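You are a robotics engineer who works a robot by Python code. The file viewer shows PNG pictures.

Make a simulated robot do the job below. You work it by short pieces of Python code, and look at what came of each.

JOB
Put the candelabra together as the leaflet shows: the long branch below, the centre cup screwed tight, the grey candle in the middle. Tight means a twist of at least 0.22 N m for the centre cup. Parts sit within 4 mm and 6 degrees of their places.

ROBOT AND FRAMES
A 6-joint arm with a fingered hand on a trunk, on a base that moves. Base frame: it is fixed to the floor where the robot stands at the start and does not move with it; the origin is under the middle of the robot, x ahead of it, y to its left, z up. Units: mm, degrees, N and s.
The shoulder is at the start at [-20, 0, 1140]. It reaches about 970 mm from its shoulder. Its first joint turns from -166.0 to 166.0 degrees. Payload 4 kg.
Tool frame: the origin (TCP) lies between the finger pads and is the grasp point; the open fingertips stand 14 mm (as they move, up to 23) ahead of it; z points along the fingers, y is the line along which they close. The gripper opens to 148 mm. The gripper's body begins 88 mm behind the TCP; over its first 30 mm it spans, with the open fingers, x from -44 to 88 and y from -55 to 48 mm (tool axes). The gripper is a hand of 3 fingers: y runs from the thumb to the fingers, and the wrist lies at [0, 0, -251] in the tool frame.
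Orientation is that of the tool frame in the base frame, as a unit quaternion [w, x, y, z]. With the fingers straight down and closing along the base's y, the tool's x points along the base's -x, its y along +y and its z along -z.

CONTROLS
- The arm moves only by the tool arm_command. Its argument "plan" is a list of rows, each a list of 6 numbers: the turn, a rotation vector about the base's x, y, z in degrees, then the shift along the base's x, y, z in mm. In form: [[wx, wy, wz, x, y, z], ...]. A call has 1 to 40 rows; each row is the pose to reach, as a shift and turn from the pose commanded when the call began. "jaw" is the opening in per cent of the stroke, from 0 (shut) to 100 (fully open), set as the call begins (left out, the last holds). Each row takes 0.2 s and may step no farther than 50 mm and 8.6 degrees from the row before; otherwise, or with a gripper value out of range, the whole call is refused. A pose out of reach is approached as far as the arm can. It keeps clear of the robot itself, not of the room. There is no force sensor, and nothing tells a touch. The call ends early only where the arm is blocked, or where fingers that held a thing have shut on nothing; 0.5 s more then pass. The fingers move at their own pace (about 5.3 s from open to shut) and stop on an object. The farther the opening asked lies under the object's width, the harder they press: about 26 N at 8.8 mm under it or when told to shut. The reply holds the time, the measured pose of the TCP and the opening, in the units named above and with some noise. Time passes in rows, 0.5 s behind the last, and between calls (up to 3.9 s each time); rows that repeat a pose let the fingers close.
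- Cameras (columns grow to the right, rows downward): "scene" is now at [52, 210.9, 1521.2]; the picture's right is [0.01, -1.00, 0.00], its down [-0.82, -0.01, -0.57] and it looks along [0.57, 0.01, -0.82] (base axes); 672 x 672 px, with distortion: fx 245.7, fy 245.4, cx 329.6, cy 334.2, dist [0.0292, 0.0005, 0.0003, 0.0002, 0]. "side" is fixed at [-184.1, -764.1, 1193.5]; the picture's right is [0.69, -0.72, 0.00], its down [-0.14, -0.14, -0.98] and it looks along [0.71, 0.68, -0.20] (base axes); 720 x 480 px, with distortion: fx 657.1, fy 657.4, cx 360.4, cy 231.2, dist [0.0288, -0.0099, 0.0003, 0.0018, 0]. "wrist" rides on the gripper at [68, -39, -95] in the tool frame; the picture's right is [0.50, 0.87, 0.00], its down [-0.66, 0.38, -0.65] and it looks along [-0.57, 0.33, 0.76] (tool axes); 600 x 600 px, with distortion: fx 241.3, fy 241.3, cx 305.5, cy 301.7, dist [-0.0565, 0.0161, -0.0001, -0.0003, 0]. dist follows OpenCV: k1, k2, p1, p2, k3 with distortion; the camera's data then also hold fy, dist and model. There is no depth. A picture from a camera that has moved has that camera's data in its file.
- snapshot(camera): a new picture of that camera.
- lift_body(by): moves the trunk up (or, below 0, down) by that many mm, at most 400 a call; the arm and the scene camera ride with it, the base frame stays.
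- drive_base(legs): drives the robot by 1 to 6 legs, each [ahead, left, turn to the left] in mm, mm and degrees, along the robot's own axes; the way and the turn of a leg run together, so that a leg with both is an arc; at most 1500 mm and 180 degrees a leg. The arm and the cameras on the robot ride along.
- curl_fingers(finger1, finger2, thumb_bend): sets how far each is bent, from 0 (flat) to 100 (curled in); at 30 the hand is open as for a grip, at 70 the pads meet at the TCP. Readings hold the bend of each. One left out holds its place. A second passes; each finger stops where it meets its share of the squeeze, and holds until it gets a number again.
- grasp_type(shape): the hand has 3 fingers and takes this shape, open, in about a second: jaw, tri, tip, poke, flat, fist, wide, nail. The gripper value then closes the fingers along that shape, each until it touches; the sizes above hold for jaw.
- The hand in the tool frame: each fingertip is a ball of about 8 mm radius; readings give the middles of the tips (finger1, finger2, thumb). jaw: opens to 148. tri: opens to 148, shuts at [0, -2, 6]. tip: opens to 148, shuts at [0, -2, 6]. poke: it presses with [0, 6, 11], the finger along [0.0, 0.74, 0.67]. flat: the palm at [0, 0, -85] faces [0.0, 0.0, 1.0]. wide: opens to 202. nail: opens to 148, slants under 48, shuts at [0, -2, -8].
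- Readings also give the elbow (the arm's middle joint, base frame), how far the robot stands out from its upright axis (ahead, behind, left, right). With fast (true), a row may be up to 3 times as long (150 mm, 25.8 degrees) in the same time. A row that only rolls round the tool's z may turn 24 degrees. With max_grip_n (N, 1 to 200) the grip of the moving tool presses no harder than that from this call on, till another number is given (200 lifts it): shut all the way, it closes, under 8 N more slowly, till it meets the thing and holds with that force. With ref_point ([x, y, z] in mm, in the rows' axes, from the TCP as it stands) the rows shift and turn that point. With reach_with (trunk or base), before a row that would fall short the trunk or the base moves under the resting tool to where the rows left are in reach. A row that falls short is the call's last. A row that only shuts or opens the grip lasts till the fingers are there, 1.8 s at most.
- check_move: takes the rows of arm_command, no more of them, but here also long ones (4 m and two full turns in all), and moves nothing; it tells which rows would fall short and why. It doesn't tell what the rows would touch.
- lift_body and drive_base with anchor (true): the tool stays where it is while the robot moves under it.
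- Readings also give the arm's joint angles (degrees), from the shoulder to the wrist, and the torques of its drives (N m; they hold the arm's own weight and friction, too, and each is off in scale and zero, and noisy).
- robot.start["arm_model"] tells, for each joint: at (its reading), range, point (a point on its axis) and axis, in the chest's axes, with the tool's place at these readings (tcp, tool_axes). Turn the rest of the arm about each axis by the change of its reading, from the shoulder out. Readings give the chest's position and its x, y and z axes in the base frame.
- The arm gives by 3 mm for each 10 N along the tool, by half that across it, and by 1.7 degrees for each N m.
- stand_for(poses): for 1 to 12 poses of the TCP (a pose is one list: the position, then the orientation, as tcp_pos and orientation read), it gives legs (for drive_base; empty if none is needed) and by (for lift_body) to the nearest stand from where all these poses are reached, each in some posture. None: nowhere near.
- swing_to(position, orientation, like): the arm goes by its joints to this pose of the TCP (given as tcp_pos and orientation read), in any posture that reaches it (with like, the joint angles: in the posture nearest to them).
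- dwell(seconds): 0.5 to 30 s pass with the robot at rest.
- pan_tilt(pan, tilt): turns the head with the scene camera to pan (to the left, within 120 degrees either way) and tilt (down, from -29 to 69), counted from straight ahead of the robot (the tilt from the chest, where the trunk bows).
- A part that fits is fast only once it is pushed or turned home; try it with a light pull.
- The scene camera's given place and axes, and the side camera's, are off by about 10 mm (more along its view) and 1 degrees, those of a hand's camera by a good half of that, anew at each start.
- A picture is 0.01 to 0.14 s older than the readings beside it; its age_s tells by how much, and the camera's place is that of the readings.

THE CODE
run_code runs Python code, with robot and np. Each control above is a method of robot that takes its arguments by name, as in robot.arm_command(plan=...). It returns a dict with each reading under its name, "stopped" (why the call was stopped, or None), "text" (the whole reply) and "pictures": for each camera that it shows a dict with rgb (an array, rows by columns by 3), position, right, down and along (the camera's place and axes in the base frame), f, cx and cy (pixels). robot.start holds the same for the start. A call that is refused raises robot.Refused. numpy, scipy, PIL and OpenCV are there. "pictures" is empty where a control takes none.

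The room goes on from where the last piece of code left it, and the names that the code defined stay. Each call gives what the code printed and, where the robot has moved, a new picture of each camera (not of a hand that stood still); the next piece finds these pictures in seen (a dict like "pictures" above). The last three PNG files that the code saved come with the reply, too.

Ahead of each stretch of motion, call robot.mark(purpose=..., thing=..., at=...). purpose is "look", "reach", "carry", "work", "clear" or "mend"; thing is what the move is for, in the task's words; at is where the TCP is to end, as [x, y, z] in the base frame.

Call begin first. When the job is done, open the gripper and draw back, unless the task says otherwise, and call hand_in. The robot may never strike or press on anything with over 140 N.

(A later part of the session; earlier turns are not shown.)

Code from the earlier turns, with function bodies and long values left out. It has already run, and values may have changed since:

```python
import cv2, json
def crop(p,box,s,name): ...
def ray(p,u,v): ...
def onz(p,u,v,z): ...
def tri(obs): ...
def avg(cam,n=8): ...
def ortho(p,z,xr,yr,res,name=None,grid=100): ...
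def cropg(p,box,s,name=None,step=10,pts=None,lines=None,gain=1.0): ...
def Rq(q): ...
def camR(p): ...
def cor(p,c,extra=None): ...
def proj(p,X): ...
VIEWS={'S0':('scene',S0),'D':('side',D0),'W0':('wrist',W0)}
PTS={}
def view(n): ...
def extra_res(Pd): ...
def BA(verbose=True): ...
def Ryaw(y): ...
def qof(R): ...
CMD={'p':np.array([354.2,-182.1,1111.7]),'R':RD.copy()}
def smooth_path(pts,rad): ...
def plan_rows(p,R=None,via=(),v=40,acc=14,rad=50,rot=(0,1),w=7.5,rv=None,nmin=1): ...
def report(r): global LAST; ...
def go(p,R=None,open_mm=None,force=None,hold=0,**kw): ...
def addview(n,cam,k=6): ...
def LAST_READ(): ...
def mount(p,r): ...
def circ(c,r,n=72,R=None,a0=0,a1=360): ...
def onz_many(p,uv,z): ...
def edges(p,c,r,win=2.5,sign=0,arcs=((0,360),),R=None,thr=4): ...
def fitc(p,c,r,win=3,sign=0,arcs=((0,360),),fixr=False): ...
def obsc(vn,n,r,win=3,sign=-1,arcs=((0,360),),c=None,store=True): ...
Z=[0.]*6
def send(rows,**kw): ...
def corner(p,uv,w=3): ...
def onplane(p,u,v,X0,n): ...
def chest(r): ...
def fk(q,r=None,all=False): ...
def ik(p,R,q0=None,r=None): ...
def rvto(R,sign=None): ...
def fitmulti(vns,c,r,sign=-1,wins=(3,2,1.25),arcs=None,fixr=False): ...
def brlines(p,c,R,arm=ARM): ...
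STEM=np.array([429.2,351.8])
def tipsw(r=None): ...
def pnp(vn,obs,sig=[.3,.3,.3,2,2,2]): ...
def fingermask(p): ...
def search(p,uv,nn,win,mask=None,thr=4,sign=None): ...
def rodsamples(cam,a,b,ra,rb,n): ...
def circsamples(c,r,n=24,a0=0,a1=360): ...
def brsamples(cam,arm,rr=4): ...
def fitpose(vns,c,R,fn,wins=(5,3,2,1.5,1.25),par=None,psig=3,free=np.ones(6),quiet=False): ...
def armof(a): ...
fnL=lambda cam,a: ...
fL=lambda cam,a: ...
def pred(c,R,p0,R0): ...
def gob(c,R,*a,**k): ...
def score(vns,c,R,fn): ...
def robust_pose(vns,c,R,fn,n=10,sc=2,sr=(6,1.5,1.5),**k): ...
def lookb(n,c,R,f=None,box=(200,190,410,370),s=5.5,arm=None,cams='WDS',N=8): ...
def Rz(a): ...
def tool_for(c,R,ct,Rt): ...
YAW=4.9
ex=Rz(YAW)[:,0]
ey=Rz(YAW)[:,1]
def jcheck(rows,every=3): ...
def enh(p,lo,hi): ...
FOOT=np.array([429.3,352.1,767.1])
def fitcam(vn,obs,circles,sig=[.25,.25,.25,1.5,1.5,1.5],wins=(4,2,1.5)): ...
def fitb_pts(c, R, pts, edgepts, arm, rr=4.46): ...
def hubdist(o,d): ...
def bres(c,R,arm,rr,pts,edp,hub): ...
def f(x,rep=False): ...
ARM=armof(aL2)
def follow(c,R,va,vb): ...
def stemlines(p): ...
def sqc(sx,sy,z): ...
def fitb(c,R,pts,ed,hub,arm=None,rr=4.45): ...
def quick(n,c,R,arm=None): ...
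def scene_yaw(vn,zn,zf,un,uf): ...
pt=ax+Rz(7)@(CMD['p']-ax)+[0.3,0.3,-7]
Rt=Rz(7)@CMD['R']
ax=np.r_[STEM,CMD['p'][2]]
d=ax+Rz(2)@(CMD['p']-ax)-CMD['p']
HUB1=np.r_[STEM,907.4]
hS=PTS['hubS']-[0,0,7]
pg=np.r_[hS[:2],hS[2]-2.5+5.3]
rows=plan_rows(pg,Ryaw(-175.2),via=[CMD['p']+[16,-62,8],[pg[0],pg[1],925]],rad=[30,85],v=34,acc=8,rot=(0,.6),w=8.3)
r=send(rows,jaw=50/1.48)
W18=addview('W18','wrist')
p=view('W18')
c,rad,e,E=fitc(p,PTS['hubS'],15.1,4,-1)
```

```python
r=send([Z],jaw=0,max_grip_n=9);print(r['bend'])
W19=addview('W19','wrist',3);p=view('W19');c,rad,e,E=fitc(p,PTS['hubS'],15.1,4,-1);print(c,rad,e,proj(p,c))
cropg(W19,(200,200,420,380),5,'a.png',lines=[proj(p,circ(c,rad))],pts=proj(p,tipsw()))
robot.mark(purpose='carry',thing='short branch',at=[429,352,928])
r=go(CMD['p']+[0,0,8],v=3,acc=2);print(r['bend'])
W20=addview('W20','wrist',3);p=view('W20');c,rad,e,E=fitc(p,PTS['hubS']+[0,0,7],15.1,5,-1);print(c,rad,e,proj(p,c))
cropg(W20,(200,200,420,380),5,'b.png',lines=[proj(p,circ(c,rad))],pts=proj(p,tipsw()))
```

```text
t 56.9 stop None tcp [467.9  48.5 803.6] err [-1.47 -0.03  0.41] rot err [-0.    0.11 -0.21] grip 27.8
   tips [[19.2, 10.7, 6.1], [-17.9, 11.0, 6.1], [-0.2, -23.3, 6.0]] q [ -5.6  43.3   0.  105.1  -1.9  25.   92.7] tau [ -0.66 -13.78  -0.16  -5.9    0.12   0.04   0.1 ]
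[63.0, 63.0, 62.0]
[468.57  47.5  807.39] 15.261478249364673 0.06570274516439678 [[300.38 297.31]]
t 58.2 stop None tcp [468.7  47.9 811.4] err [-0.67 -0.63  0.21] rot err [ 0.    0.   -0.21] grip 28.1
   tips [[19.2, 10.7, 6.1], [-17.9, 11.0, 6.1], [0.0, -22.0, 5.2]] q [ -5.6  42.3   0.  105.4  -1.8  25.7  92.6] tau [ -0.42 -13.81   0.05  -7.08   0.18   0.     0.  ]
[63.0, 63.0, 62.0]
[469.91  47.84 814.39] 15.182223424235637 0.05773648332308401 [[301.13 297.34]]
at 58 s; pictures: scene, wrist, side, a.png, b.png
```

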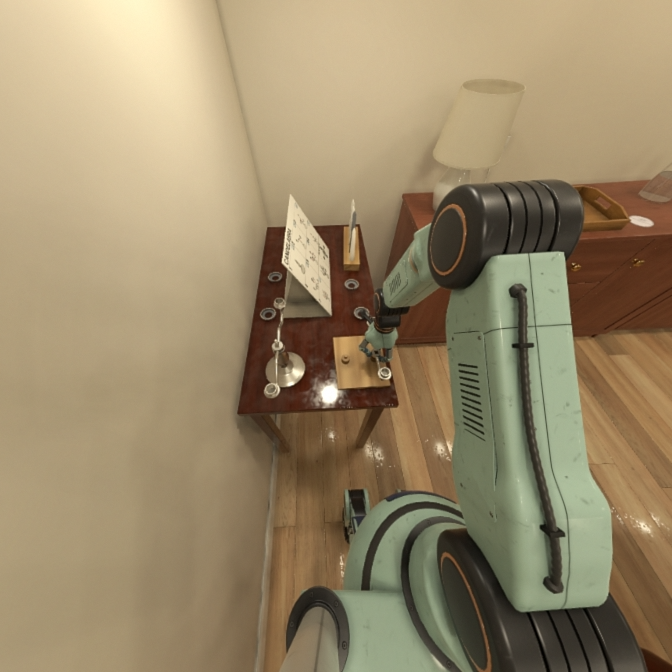

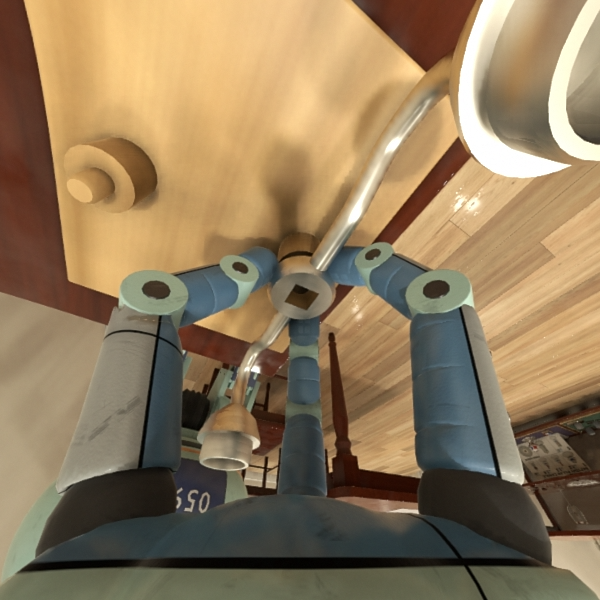

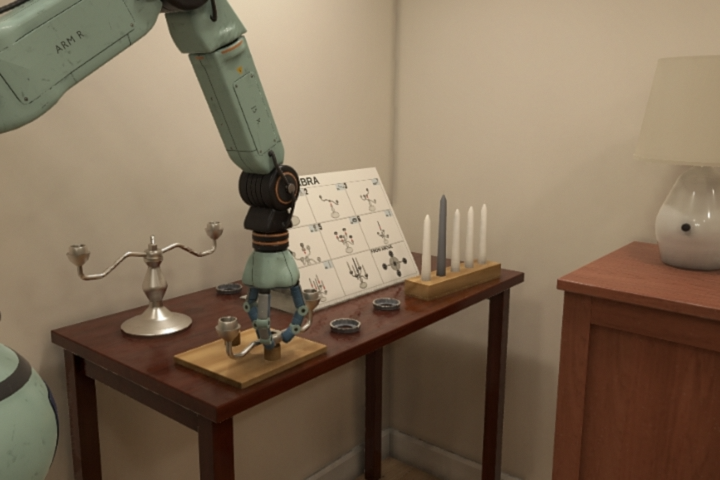

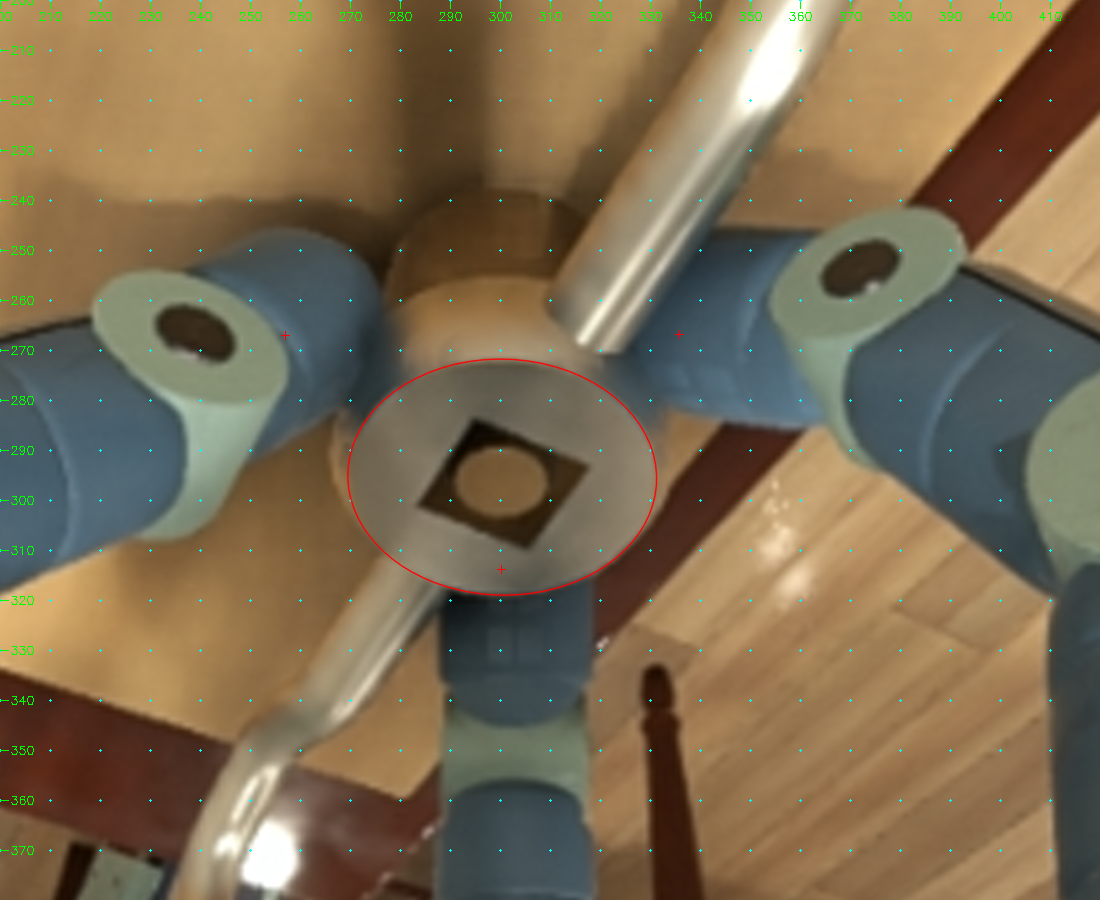

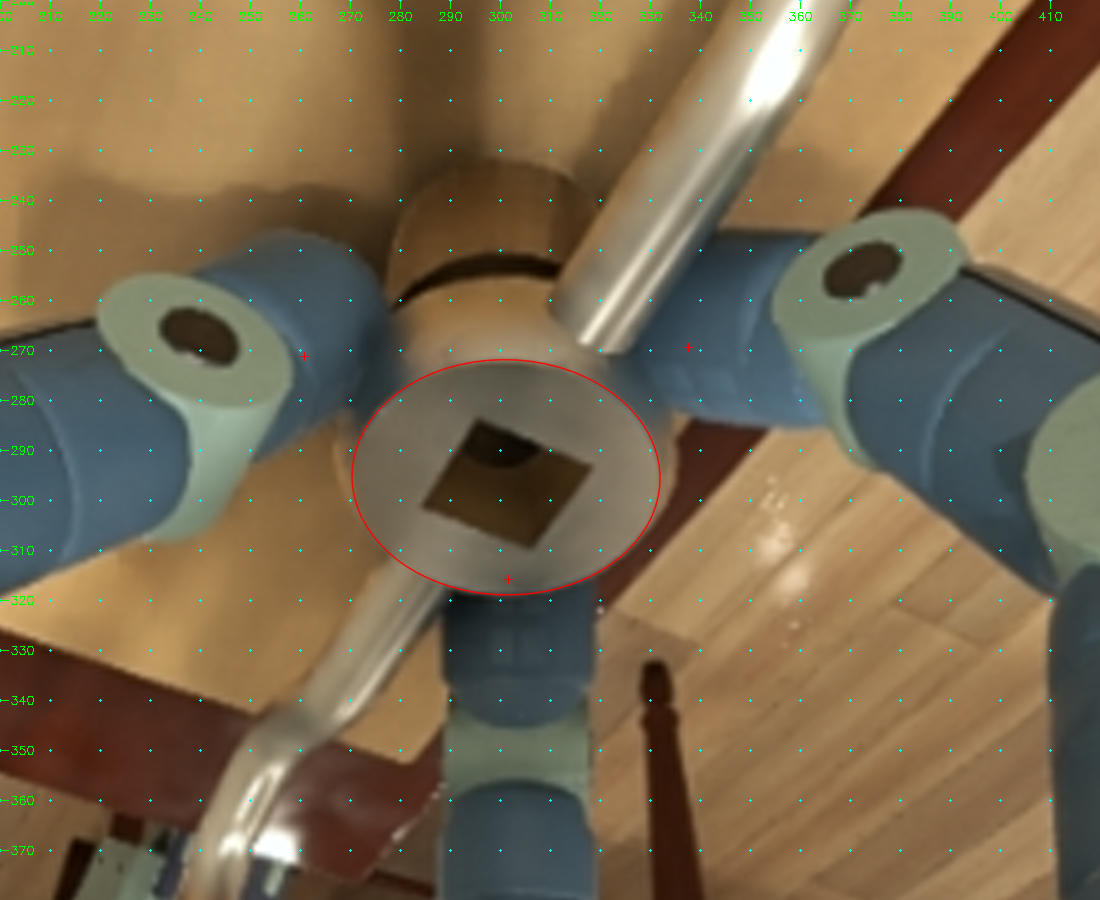

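```python
def flow(a,b,uv,w=14):
    ga,gb=[cv2.cvtColor(x['rgb'],cv2.COLOR_RGB2GRAY) for x in (a,b)];gb=np.clip(gb*(ga.mean()/gb.mean()),0,255).astype(np.uint8)
    q,ok,_=cv2.calcOpticalFlowPyrLK(ga,gb,np.float32(uv)[:,None],None,winSize=(2*w+1,2*w+1),maxLevel=2);return q[:,0]-np.float32(uv)
r=go(CMD['p']+[0,0,14],v=3,acc=2)
W21=addview('W21','wrist',3);fl=flow(W20,W21,[(301,297),(228,445),(570,100)]);print(fl)
if np.abs(fl[:2]).max()<2:
    r=go(np.r_[STEM,988],Ryaw(-85.2),via=[CMD['p']+[0,0,165]],rad=150,v=28,acc=5,rot=(.1,.95),w=6.5)
    W22=addview('W22','wrist');D22=addview('D22','side');S22=addview('S22','scene');print(flow(W20,W22,[(301,297),(228,445),(570,100)]))
    p=view('W22');cropg(W22,(230,170,390,340),6.5,'a.png',lines=stemlines(p)+[proj(p,circ(HUB1+[0,0,7],15))])
```

```text
t 59.7 stop None tcp [469.4  47.4 824.9] err [ 0.03 -1.13 -0.29] rot err [ 0.    0.   -0.21] grip 27.8
   tips [[19.2, 10.7, 6.1], [-17.9, 11.0, 6.1], [0.0, -22.0, 5.2]] q [ -5.6  40.6   0.  105.7  -1.7  27.   92.6] tau [ -0.66 -14.19   0.39  -7.53   0.11   0.09   0.08]
[[ 0.52  1.1 ]
 [ 0.05  0.27]
 [-0.21 -0.49]]
t 64.4 stop None tcp [428.  351.3 989. ] err [-1.2 -0.5  1. ] rot err [-0.16 -0.01 -0.02] grip 27.7
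   tips [[19.2, 10.7, 6.1], [-18.1, 11.4, 6.1], [0.0, -22.0, 5.2]] q [-39.1  33.8   0.   86.   -5.3  55.3  37.2] tau [ -2.08 -14.9    0.17 -10.67   0.25   0.01   0.04]
[[ 1.24 -0.14]
 [27.95 12.33]
 [ 6.77 16.38]]
at 64 s; pictures: scene, wrist, side, a.png
```

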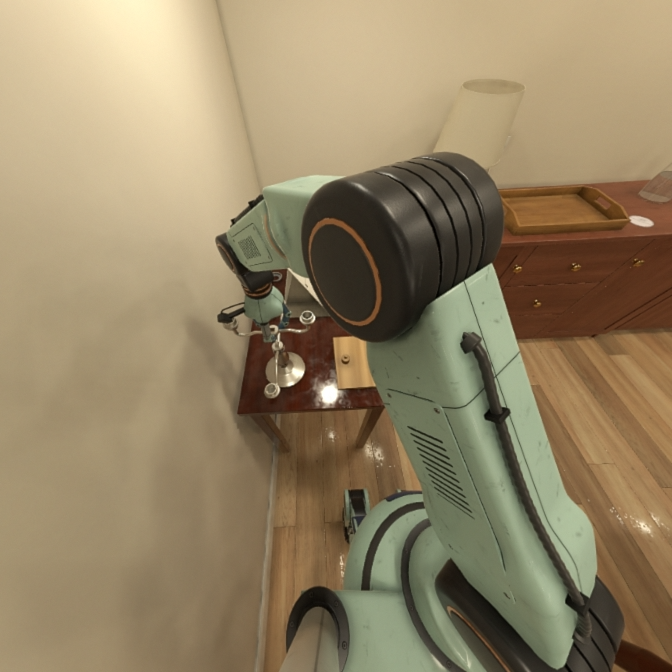

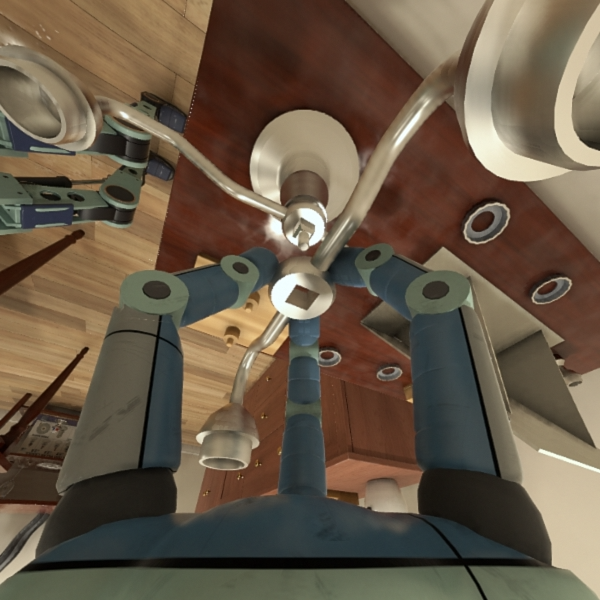

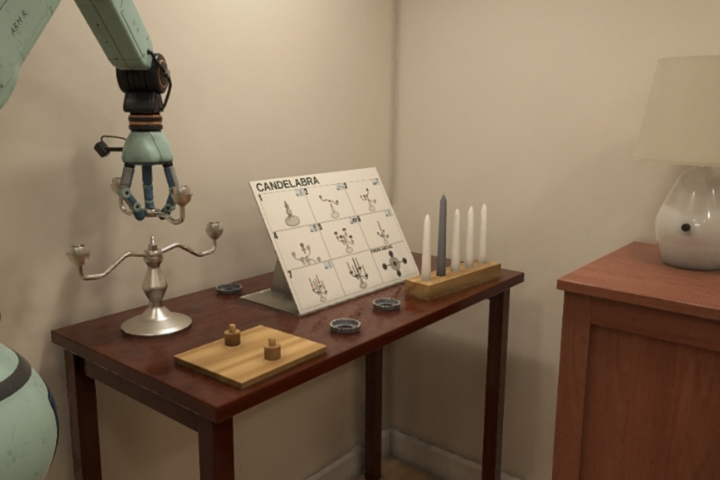

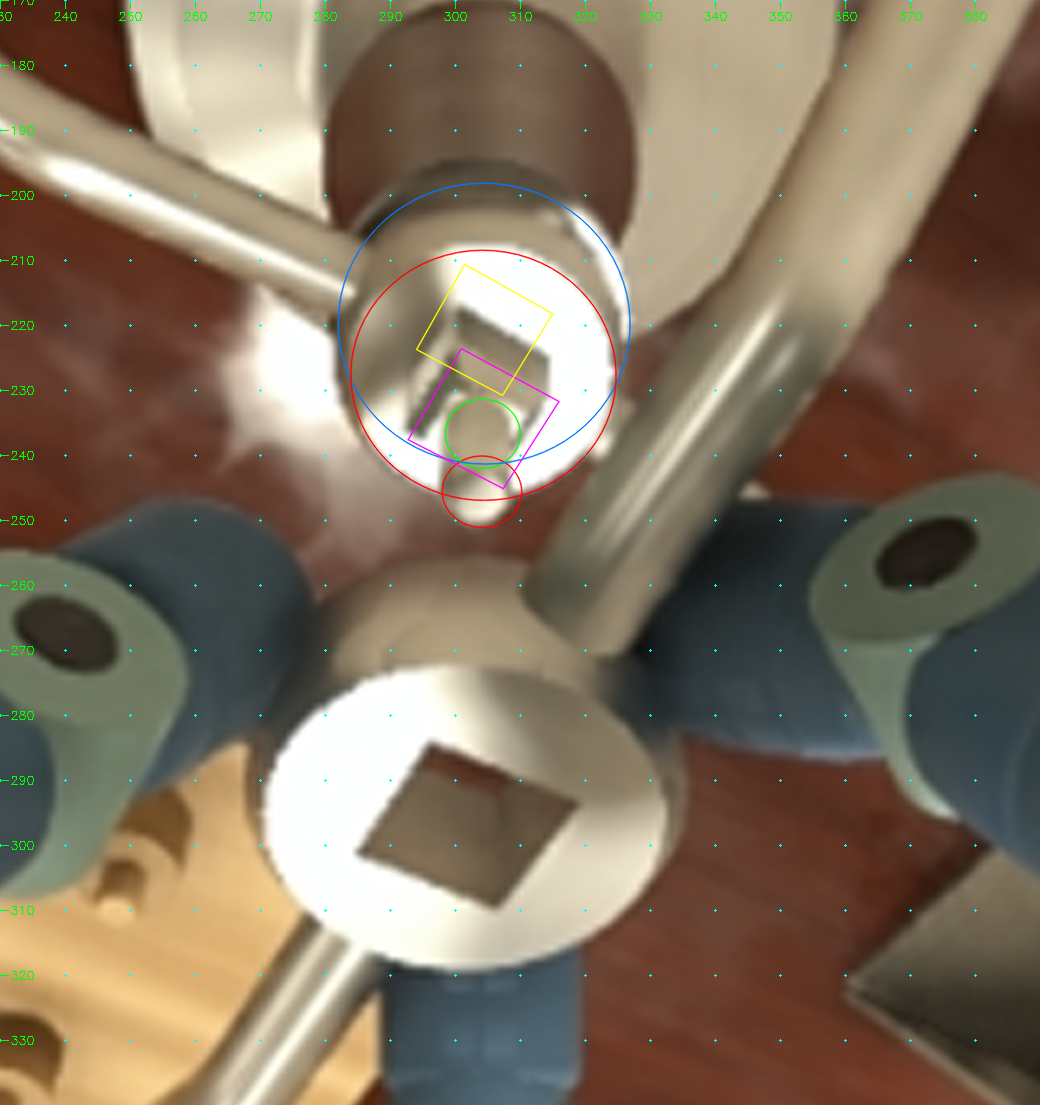

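```python
fitcam('W22',{'pin':(303.7,245.6)},[(FOOT,65.8,0,360),(HUB1+[0,0,7],15.1,0,360)])
p=view('W22');zt=p['position'][2]-(view('W19')['position'][2]-807.39)
c,rad,e,E=fitc(p,onz(p,302,297.5,zt),15.1,3,-1);print(c,rad,e,'offset',c[:2]-STEM)
q=np.array([onz(p,*corner(W22,u,2),zt) for u in ((296,283.8),(319.3,293.4),(306.3,310),(284.5,301.2))]);d=q-np.roll(q,1,0);print(q.mean(0),np.degrees(np.arctan2(d[:,1],d[:,0]))%90)
cf,rf,e,_=fitc(p,onz(p,223,462,zt+50.4),13.8,2,-1);print(cf,rf,np.degrees(np.arctan2(*(c-cf)[1::-1])),np.linalg.norm((c-cf)[:2]))
print('cup',onz(p,560,362,760),onz(p,574,381,810))
cropg(W22,(500,300,600,420),9,'a.png',gain=1.3)
```

```text
cam W22 [ 0.2  -0.21 -0.02 -0.06 -0.68 -0.23] 88 edge 0.18 pts [-0.  -0.3]
[429.17 350.12 991.05] 15.250100701147382 0.08174257879168145 offset [-0.03 -1.68]
[429.28 349.85 991.05] [5.46 2.83 3.26 5.1 ]
[ 438.99  253.74 1041.45] 14.200931575488598 95.81476562988288 96.87060668975222
cup [1173.88  370.73  760.  ] [1169.18  365.45  810.  ]
at 64 s; pictures: a.png
```

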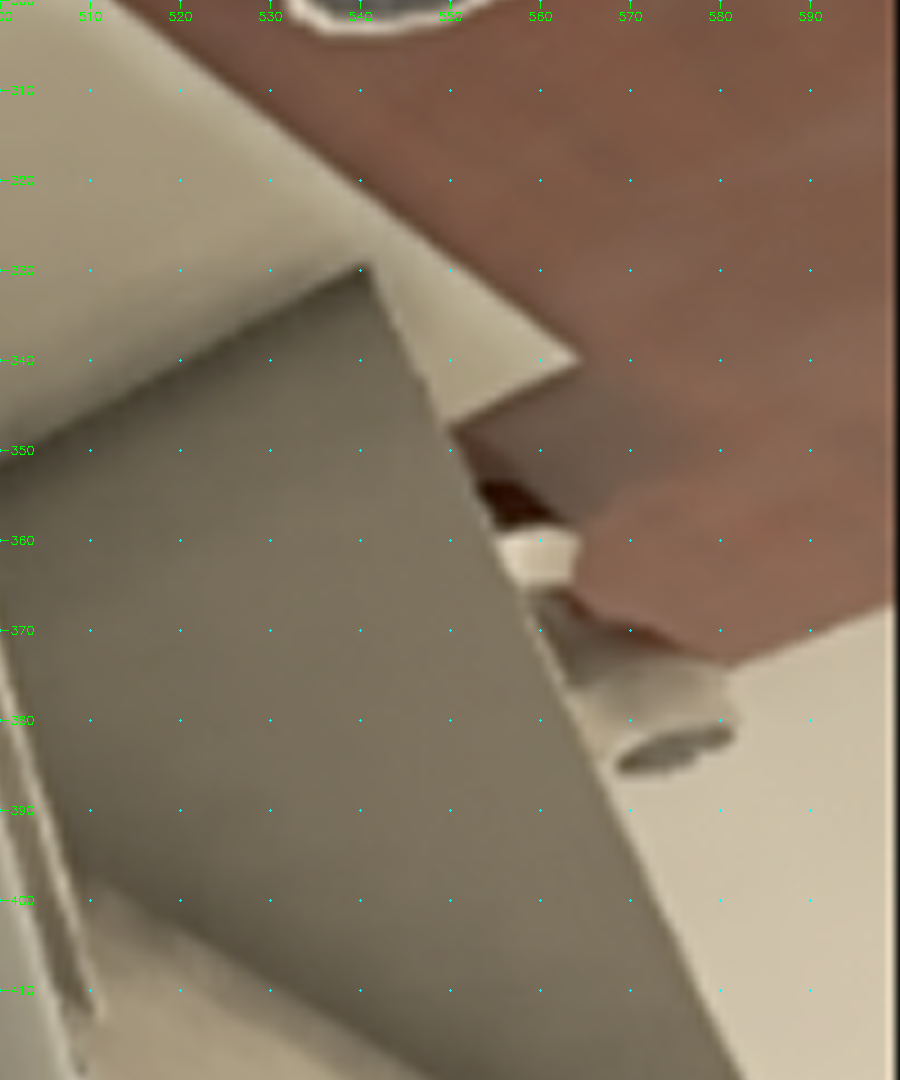

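```python
pt=CMD['p']+[.4,1.1,-50]
r=go(pt,Ryaw(-85.4),via=[pt+[0,0,30]],rad=10,v=12,acc=3)
W23=addview('W23','wrist');D23=addview('D23','side')
fitcam('W23',{},[(FOOT,65.8,0,360)])
p=view('W23');cropg(W23,(250,235,360,335),10,'a.png',lines=stemlines(p)[:1])
cropg(D23,(55,150,245,340),5,'b.png',lines=[proj(view('D23'),circ(FOOT,65.8))])
```

```text
t 66.4 stop None tcp [429.7 352.  937.9] err [ 0.1 -0.9 -0.1] rot err [-0.16 -0.01  0.18] grip 28.2
   tips [[20.3, 10.3, 6.0], [-17.5, 11.4, 5.6], [0.0, -22.0, 5.2]] q [-38.8  38.2   0.   87.2  -5.7  49.6  37.5] tau [ -2.45 -15.12   0.56  -9.44   0.1    0.06  -0.02]
cam W23 [ 0.07 -0.01  0.    0.08 -0.03 -1.24] 43 edge 0.23 pts []
at 66 s; pictures: scene, wrist, side, a.png, b.png
```

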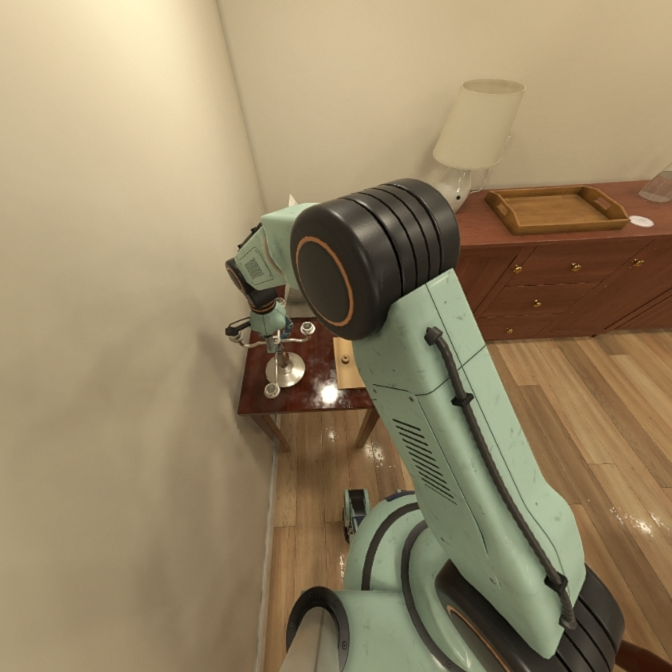

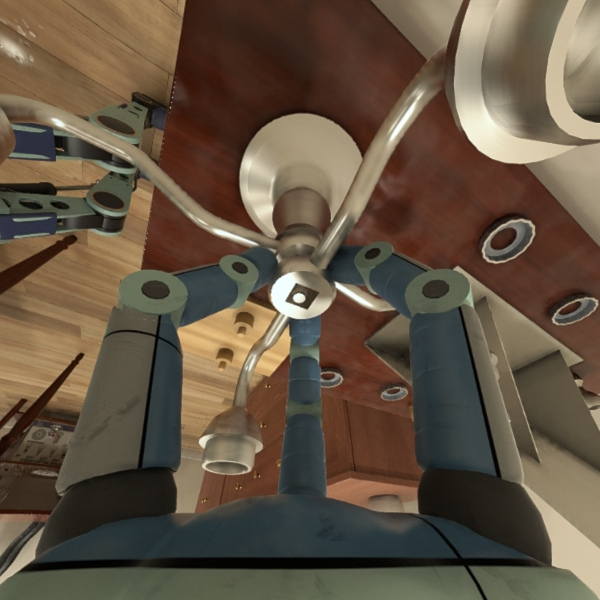

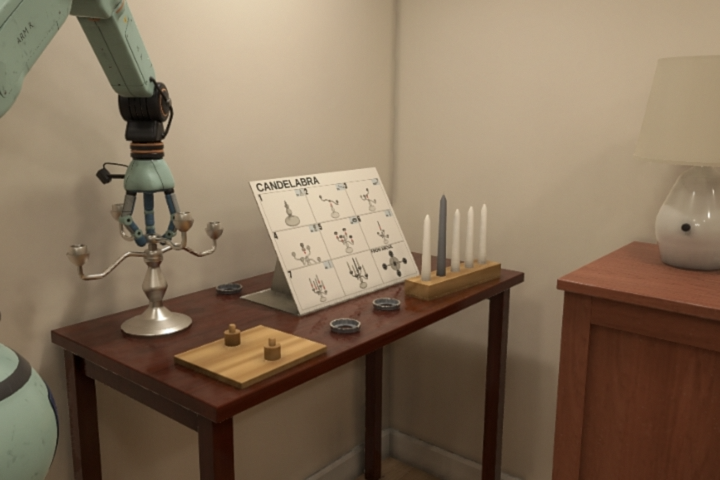

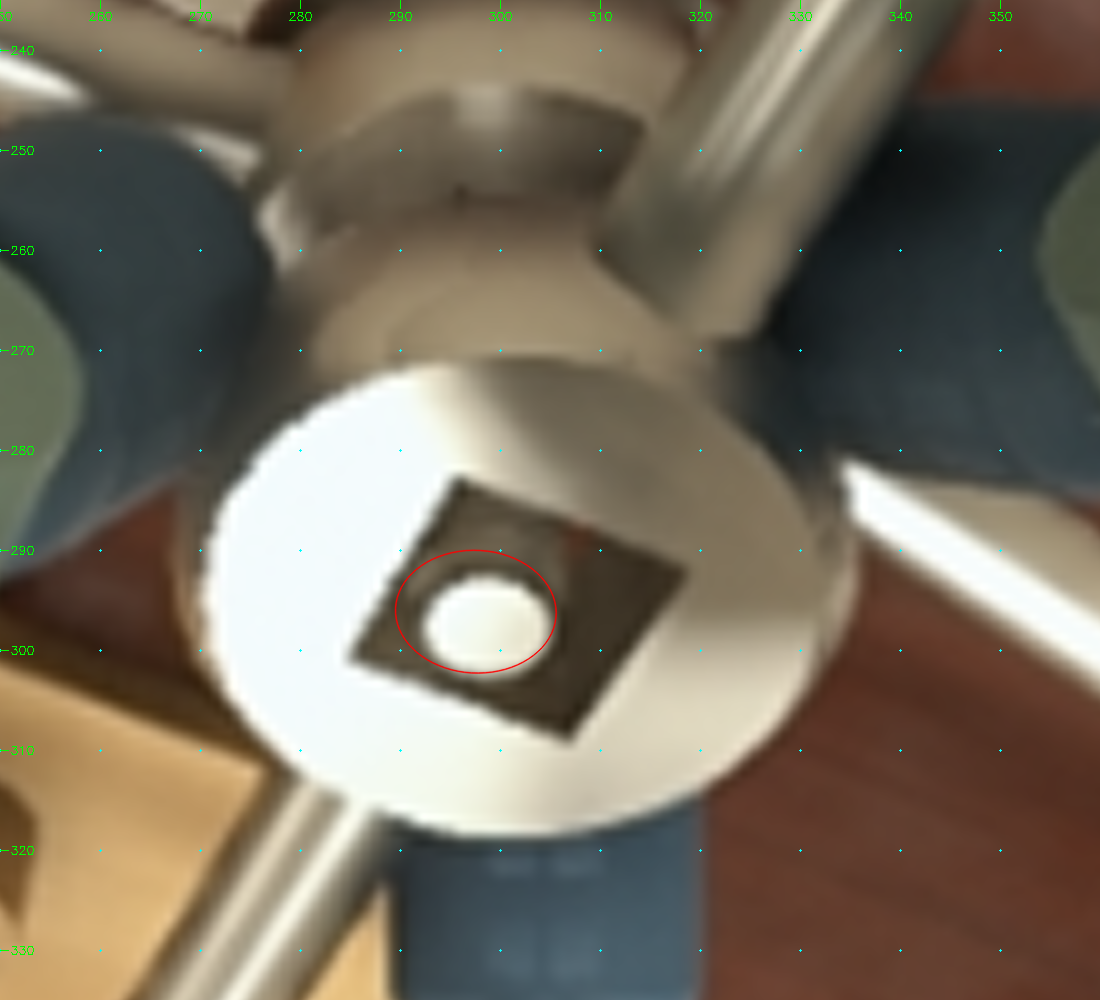

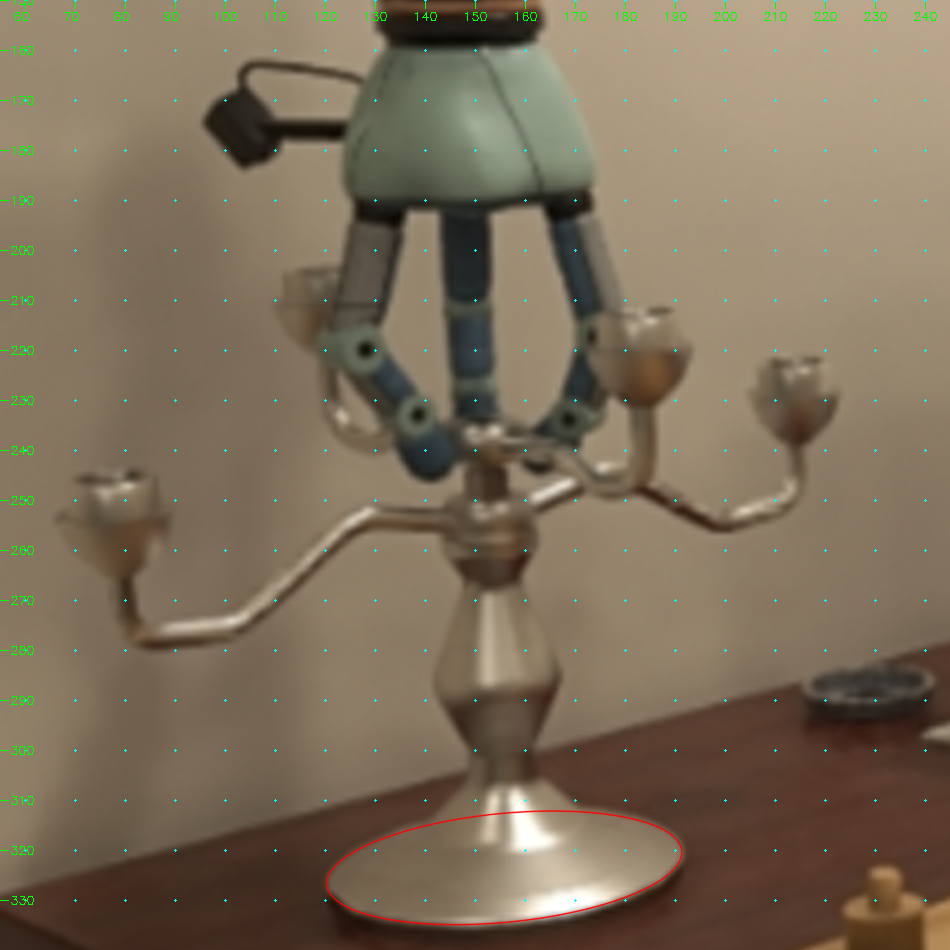

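```python
pt=CMD['p']+[-.6,-1.7,-10]
r=go(pt,via=[pt+[0,0,9]],rad=1,v=2.5,acc=2)
W24=addview('W24','wrist',3);cropg(W24,(250,235,360,335),8,'a.png')
robot.mark(purpose='clear',thing='short branch',at=pt.tolist())
r=send([Z],jaw=52/1.48)
W25=addview('W25','wrist');D25=addview('D25','side')
cropg(W25,(250,235,360,335),8,'b.png')
cropg(D25,(55,150,245,340),5,'c.png',lines=[proj(view('D25'),circ(FOOT,65.8))])
```

```text
t 67.9 stop None tcp [428.6 351.4 928.2] err [-0.4  0.2  0.2] rot err [-0.    0.    0.18] grip 28.2
   tips [[18.6, 11.3, 5.8], [-18.0, 12.3, 5.7], [0.0, -22.0, 5.2]] q [-38.6  38.9   0.   87.8  -5.7  48.3  37.5] tau [ -2.52 -14.44   0.    -9.58   0.37   0.12  -0.04]
t 69.0 stop None tcp [429.8 351.2 929.5] err [ 0.8 -0.   1.5] rot err [-0.08  0.08  0.18] grip 57.9
   tips [[29.0, 17.1, 6.5], [-28.9, 16.7, 6.2], [-1.2, -38.3, 5.2]] q [-38.6  38.9   0.   87.6  -5.6  48.5  37.4] tau [ -2.64 -12.56   0.14  -7.31   0.53   0.29  -0.03]
at 69 s; pictures: scene, wrist, side, a.png, b.png, c.png
```

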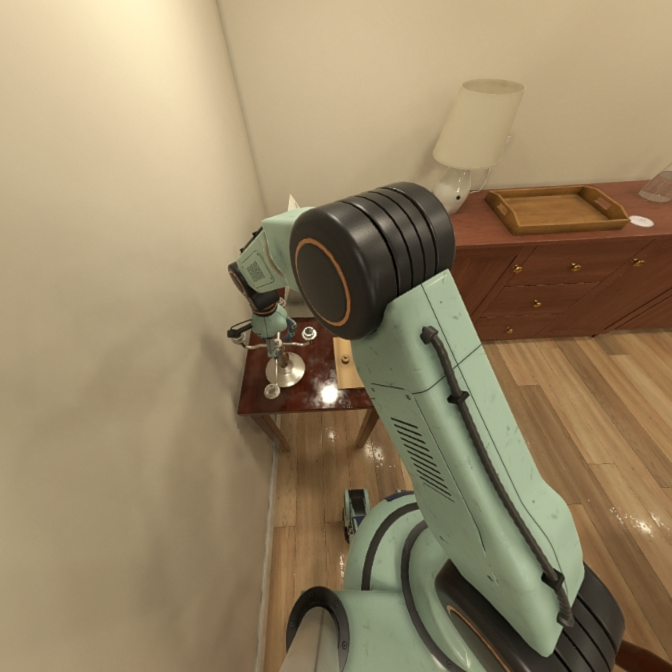

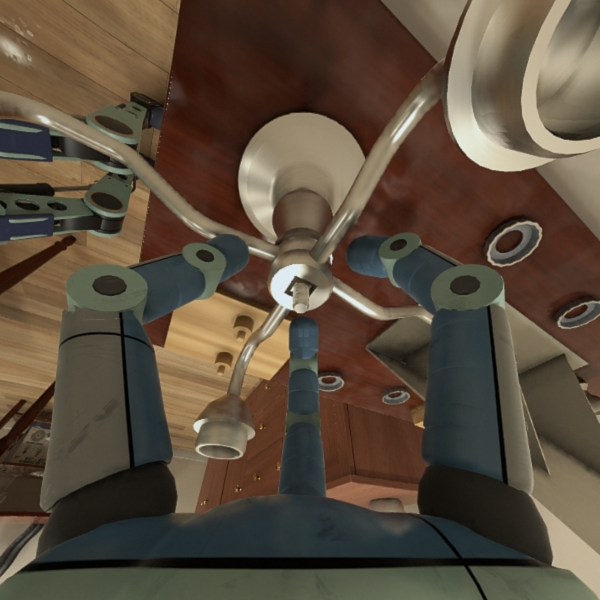

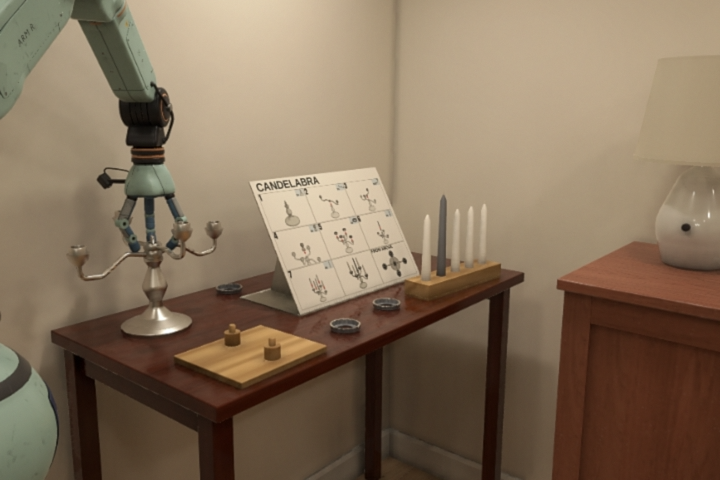

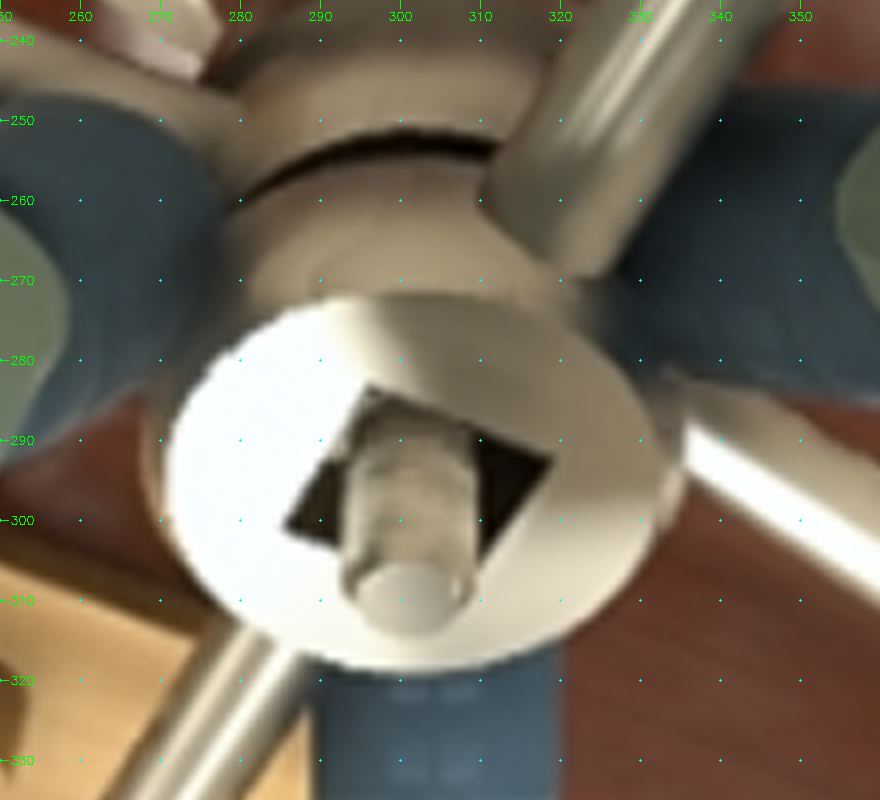

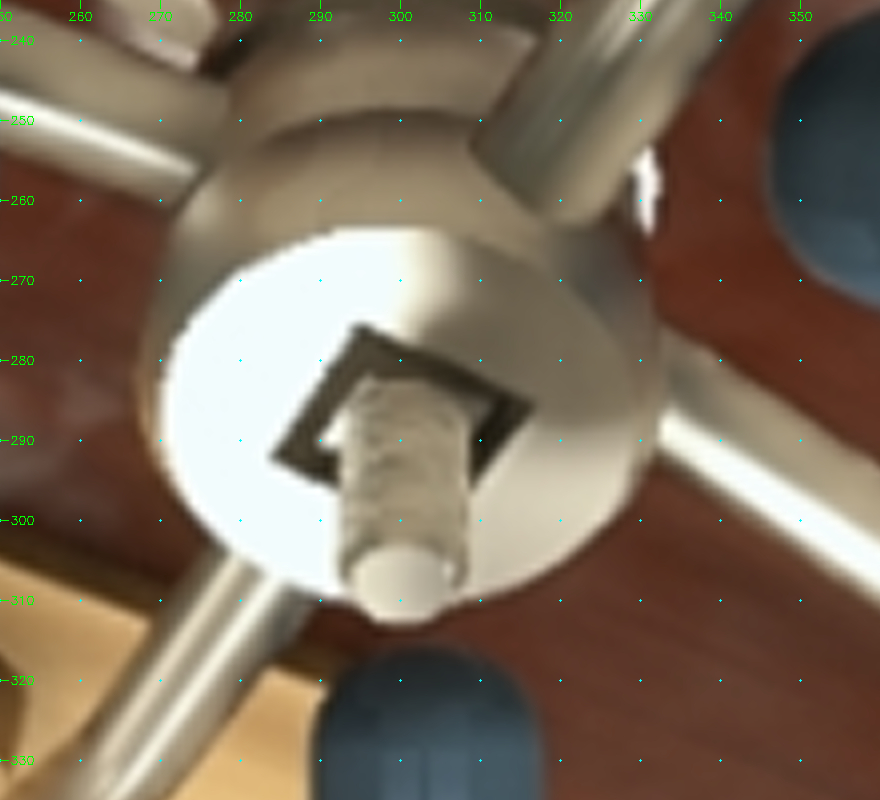

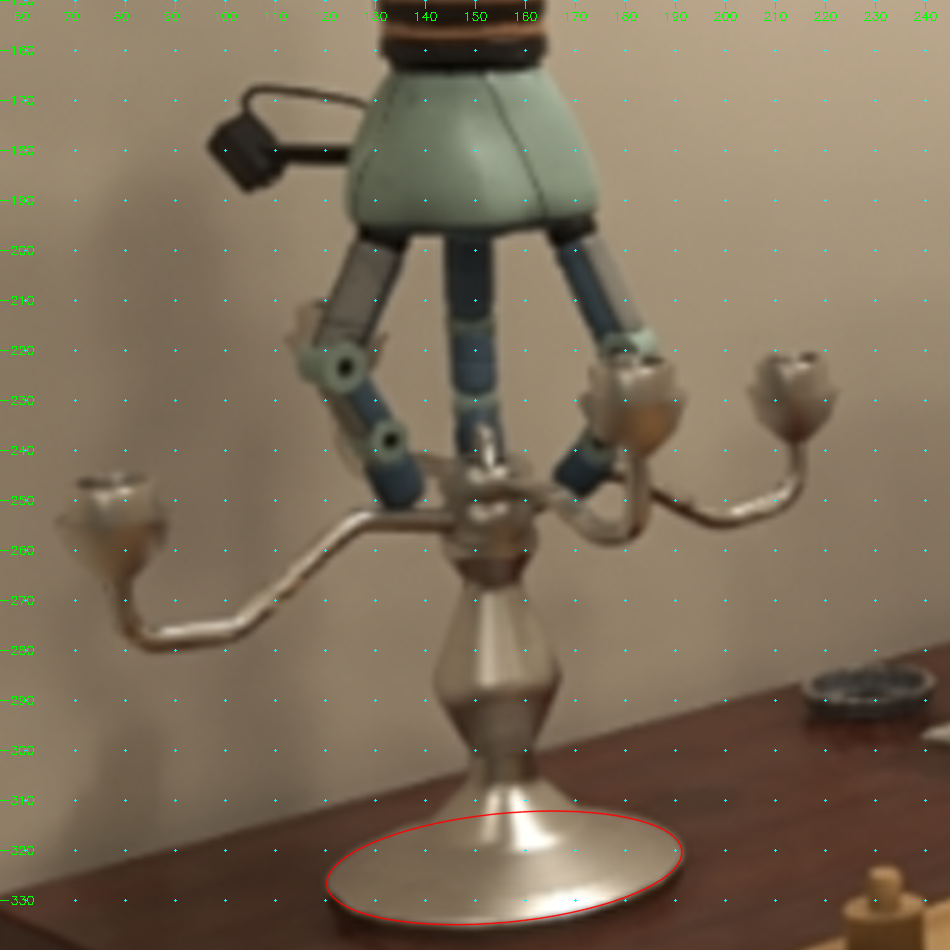

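```python
Sv=view('S0')
for uv in ((398.3,405.3),(238,412.5),(359.3,223.8),(266.7,226.8)):print('table',onz(Sv,*uv,760))
for uv in ((276,445),(268,560),(261,660)):print('wall/floor',onz(Sv,*uv,0))
PTS['r4']=onz(Sv,274.6,276.3,771.7);print(PTS['r4'])
def pose(p,y): return [*map(float,p),*map(float,qof(Ryaw(y)))]
cupP=[1160,368,812]
CL=[np.r_[STEM+s*145*ex[:2],946.6] for s in (-1,1)];CS=[np.r_[STEM+s*95*ey[:2],978.8] for s in (-1,1)]
def sf(ps):
    try:r=robot.stand_for(poses=ps);print(r['text'])
    except robot.Refused as e:print('ref',e)
sf([pose(cupP,90)])
sf([pose(cupP,90),pose([1160,368,1050],90),pose([*STEM,990],90)])
sf([pose(PTS['r4'],90),pose(CL[0],90),pose(CL[0]+[0,0,190],90),pose(CS[1]+[0,0,190],90),pose([1192,105,940],90),pose(PTS['r1'],90),pose([*STEM,1220],90)])
print(LAST['text'])
```

```text
table [311.32 -14.83 760.  ]
table [282.32 476.39 760.  ]
table [1308.49   53.08  760.  ]
table [1274.17  549.39  760.  ]
wall/floor [335.22 505.8    0.  ]
wall/floor [-137.54  471.28    0.  ]
wall/floor [-407.01  450.33    0.  ]
[877.17 448.83 771.7 ]
legs: [[675.0, -75.0, 0.0], [0.0, 0.0, 60.0]]
by: 0.0
legs: None
by: None
legs: None
by: None
time_s: 69.0
tcp_pos: [429.8, 351.2, 929.5]
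orientation: [0.0, 0.677, 0.736, -0.001]
grip_width: 57.9
shape: jaw
bend: [56.0, 56.0, 53.0]
fingertips: [[29.0, 17.1, 6.5], [-28.9, 16.7, 6.2], [-1.2, -38.3, 5.2]]
joint angles: [-38.6, 38.9, 0.0, 87.6, -5.6, 48.5, 37.4]
joint torques: [-2.64, -12.56, 0.14, -7.31, 0.53, 0.29, -0.03]
elbow: [219.0, 166.5, 1380.6]
joints allow a turn about the tool's z of: [130.0, -210.0]
trunk travel left (down, up): [-288.0, 29.0]
robot x, y, heading: [2.5, 0.7, 0.1]
stands out: [490.0, 267.0, 443.0, 260.0]
chest position: [-48.6, 0.5, 1142.9]
chest axes: [[0.9931, 0.0, -0.1169], [0.0, 1.0, 0.0001], [0.1169, -0.0001, 0.9931]]
head pan, tilt: [0.6, 55.0]
at 69 s; pictures: scene, wrist, side
```

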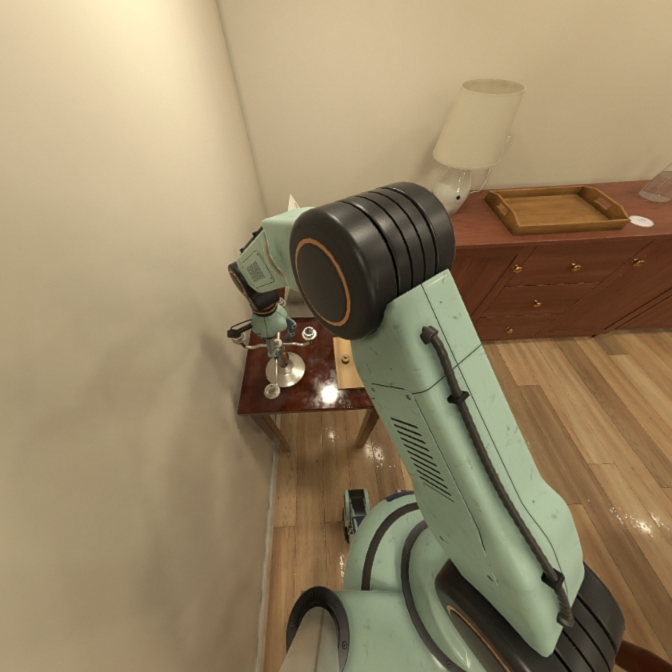

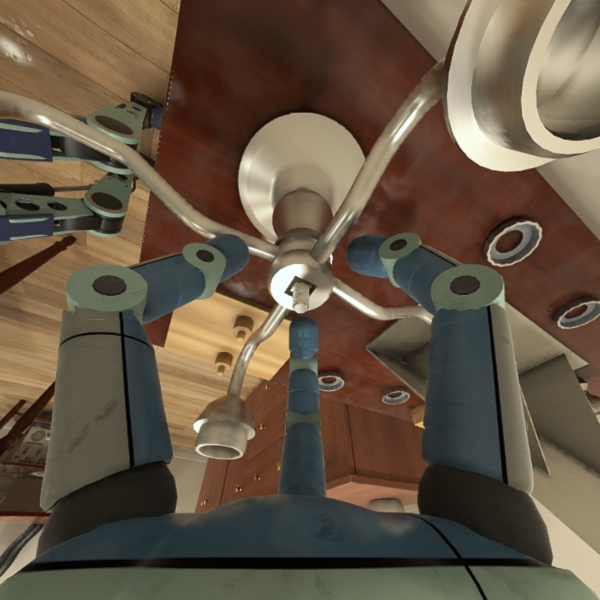

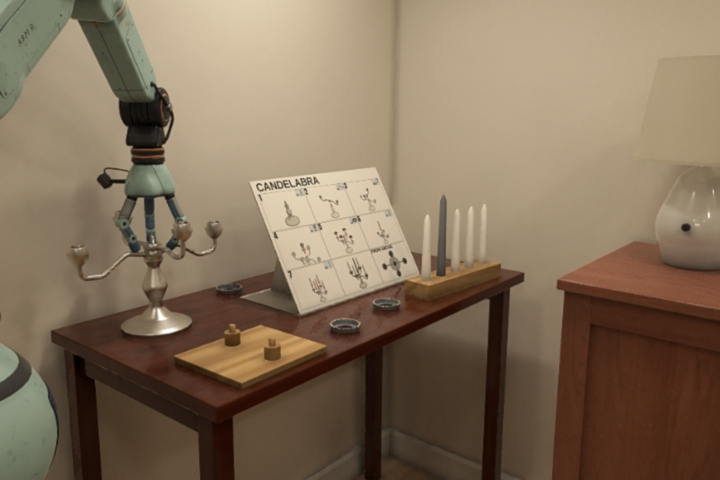

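```python
Dv=view('D')
for uv in ((0,313),(0,343),(20,352),(40,372),(52,395),(58,420),(57,445),(50,470)):
    o,d=ray(Dv,*uv);t=-(o[:2]@d[:2])/(d[:2]@d[:2]);print(uv,'nearest to axis',(o+t*d).round(),'on y=0',onplane(Dv,*uv,[0,0,0],np.array([0,1.,0])).round())
def virt(p,az,el,fov,n=900):
    a=np.array([np.cos(np.radians(el))*np.cos(np.radians(az)),np.cos(np.radians(el))*np.sin(np.radians(az)),np.sin(np.radians(el))]);r=np.cross(a,[0,0,1]);r/=np.linalg.norm(r);dn=np.cross(a,r)
    f=n/2/np.tan(np.radians(fov/2));U,V=np.meshgrid(np.arange(n)-n/2,np.arange(n)-n/2)
    d=a+U.reshape(-1,1)/f*r+V.reshape(-1,1)/f*dn;uv=proj(p,p['position']+d*100);uv[d@p['along']<.3*np.linalg.norm(d,axis=1)]=-1
    q=dict(position=p['position'],right=r,down=dn,along=a,f=f,fy=f,cx=n/2,cy=n/2,dist=np.zeros(5))
    q['rgb']=cv2.remap(p['rgb'],uv[:,0].reshape(n,n).astype(np.float32),uv[:,1].reshape(n,n).astype(np.float32),cv2.INTER_CUBIC);return q
for vn,nm_ in (('W5','a.png'),('W18','b.png')):
    q=virt(view(vn),195,-15,80)
    cropg(q,(0,0,900,900),1,nm_,step=100,lines=[proj(q,circ([0,0,760],150)),proj(q,[[0,0,z] for z in range(0,1100,100)])])
cropg(D25,(0,280,200,480),4,'c.png',step=20)
```

```text
(0, 313) nearest to axis [ 43. -13. 965.] on y=0 [ 47.   0. 961.]
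(0, 343) nearest to axis [ 40. -12. 931.] on y=0 [ 44.   0. 927.]
(20, 352) nearest to axis [ 57. -19. 918.] on y=0 [ 64.   0. 911.]
(40, 372) nearest to axis [ 74. -26. 891.] on y=0 [ 83.   0. 880.]
(52, 395) nearest to axis [ 83. -31. 862.] on y=0 [ 94.   0. 847.]
(58, 420) nearest to axis [ 86. -33. 830.] on y=0 [ 99.   0. 814.]
(57, 445) nearest to axis [ 84. -31. 799.] on y=0 [ 95.   0. 782.]
(50, 470) nearest to axis [ 75. -27. 769.] on y=0 [ 85.   0. 754.]
at 69 s; pictures: a.png, b.png, c.png
```

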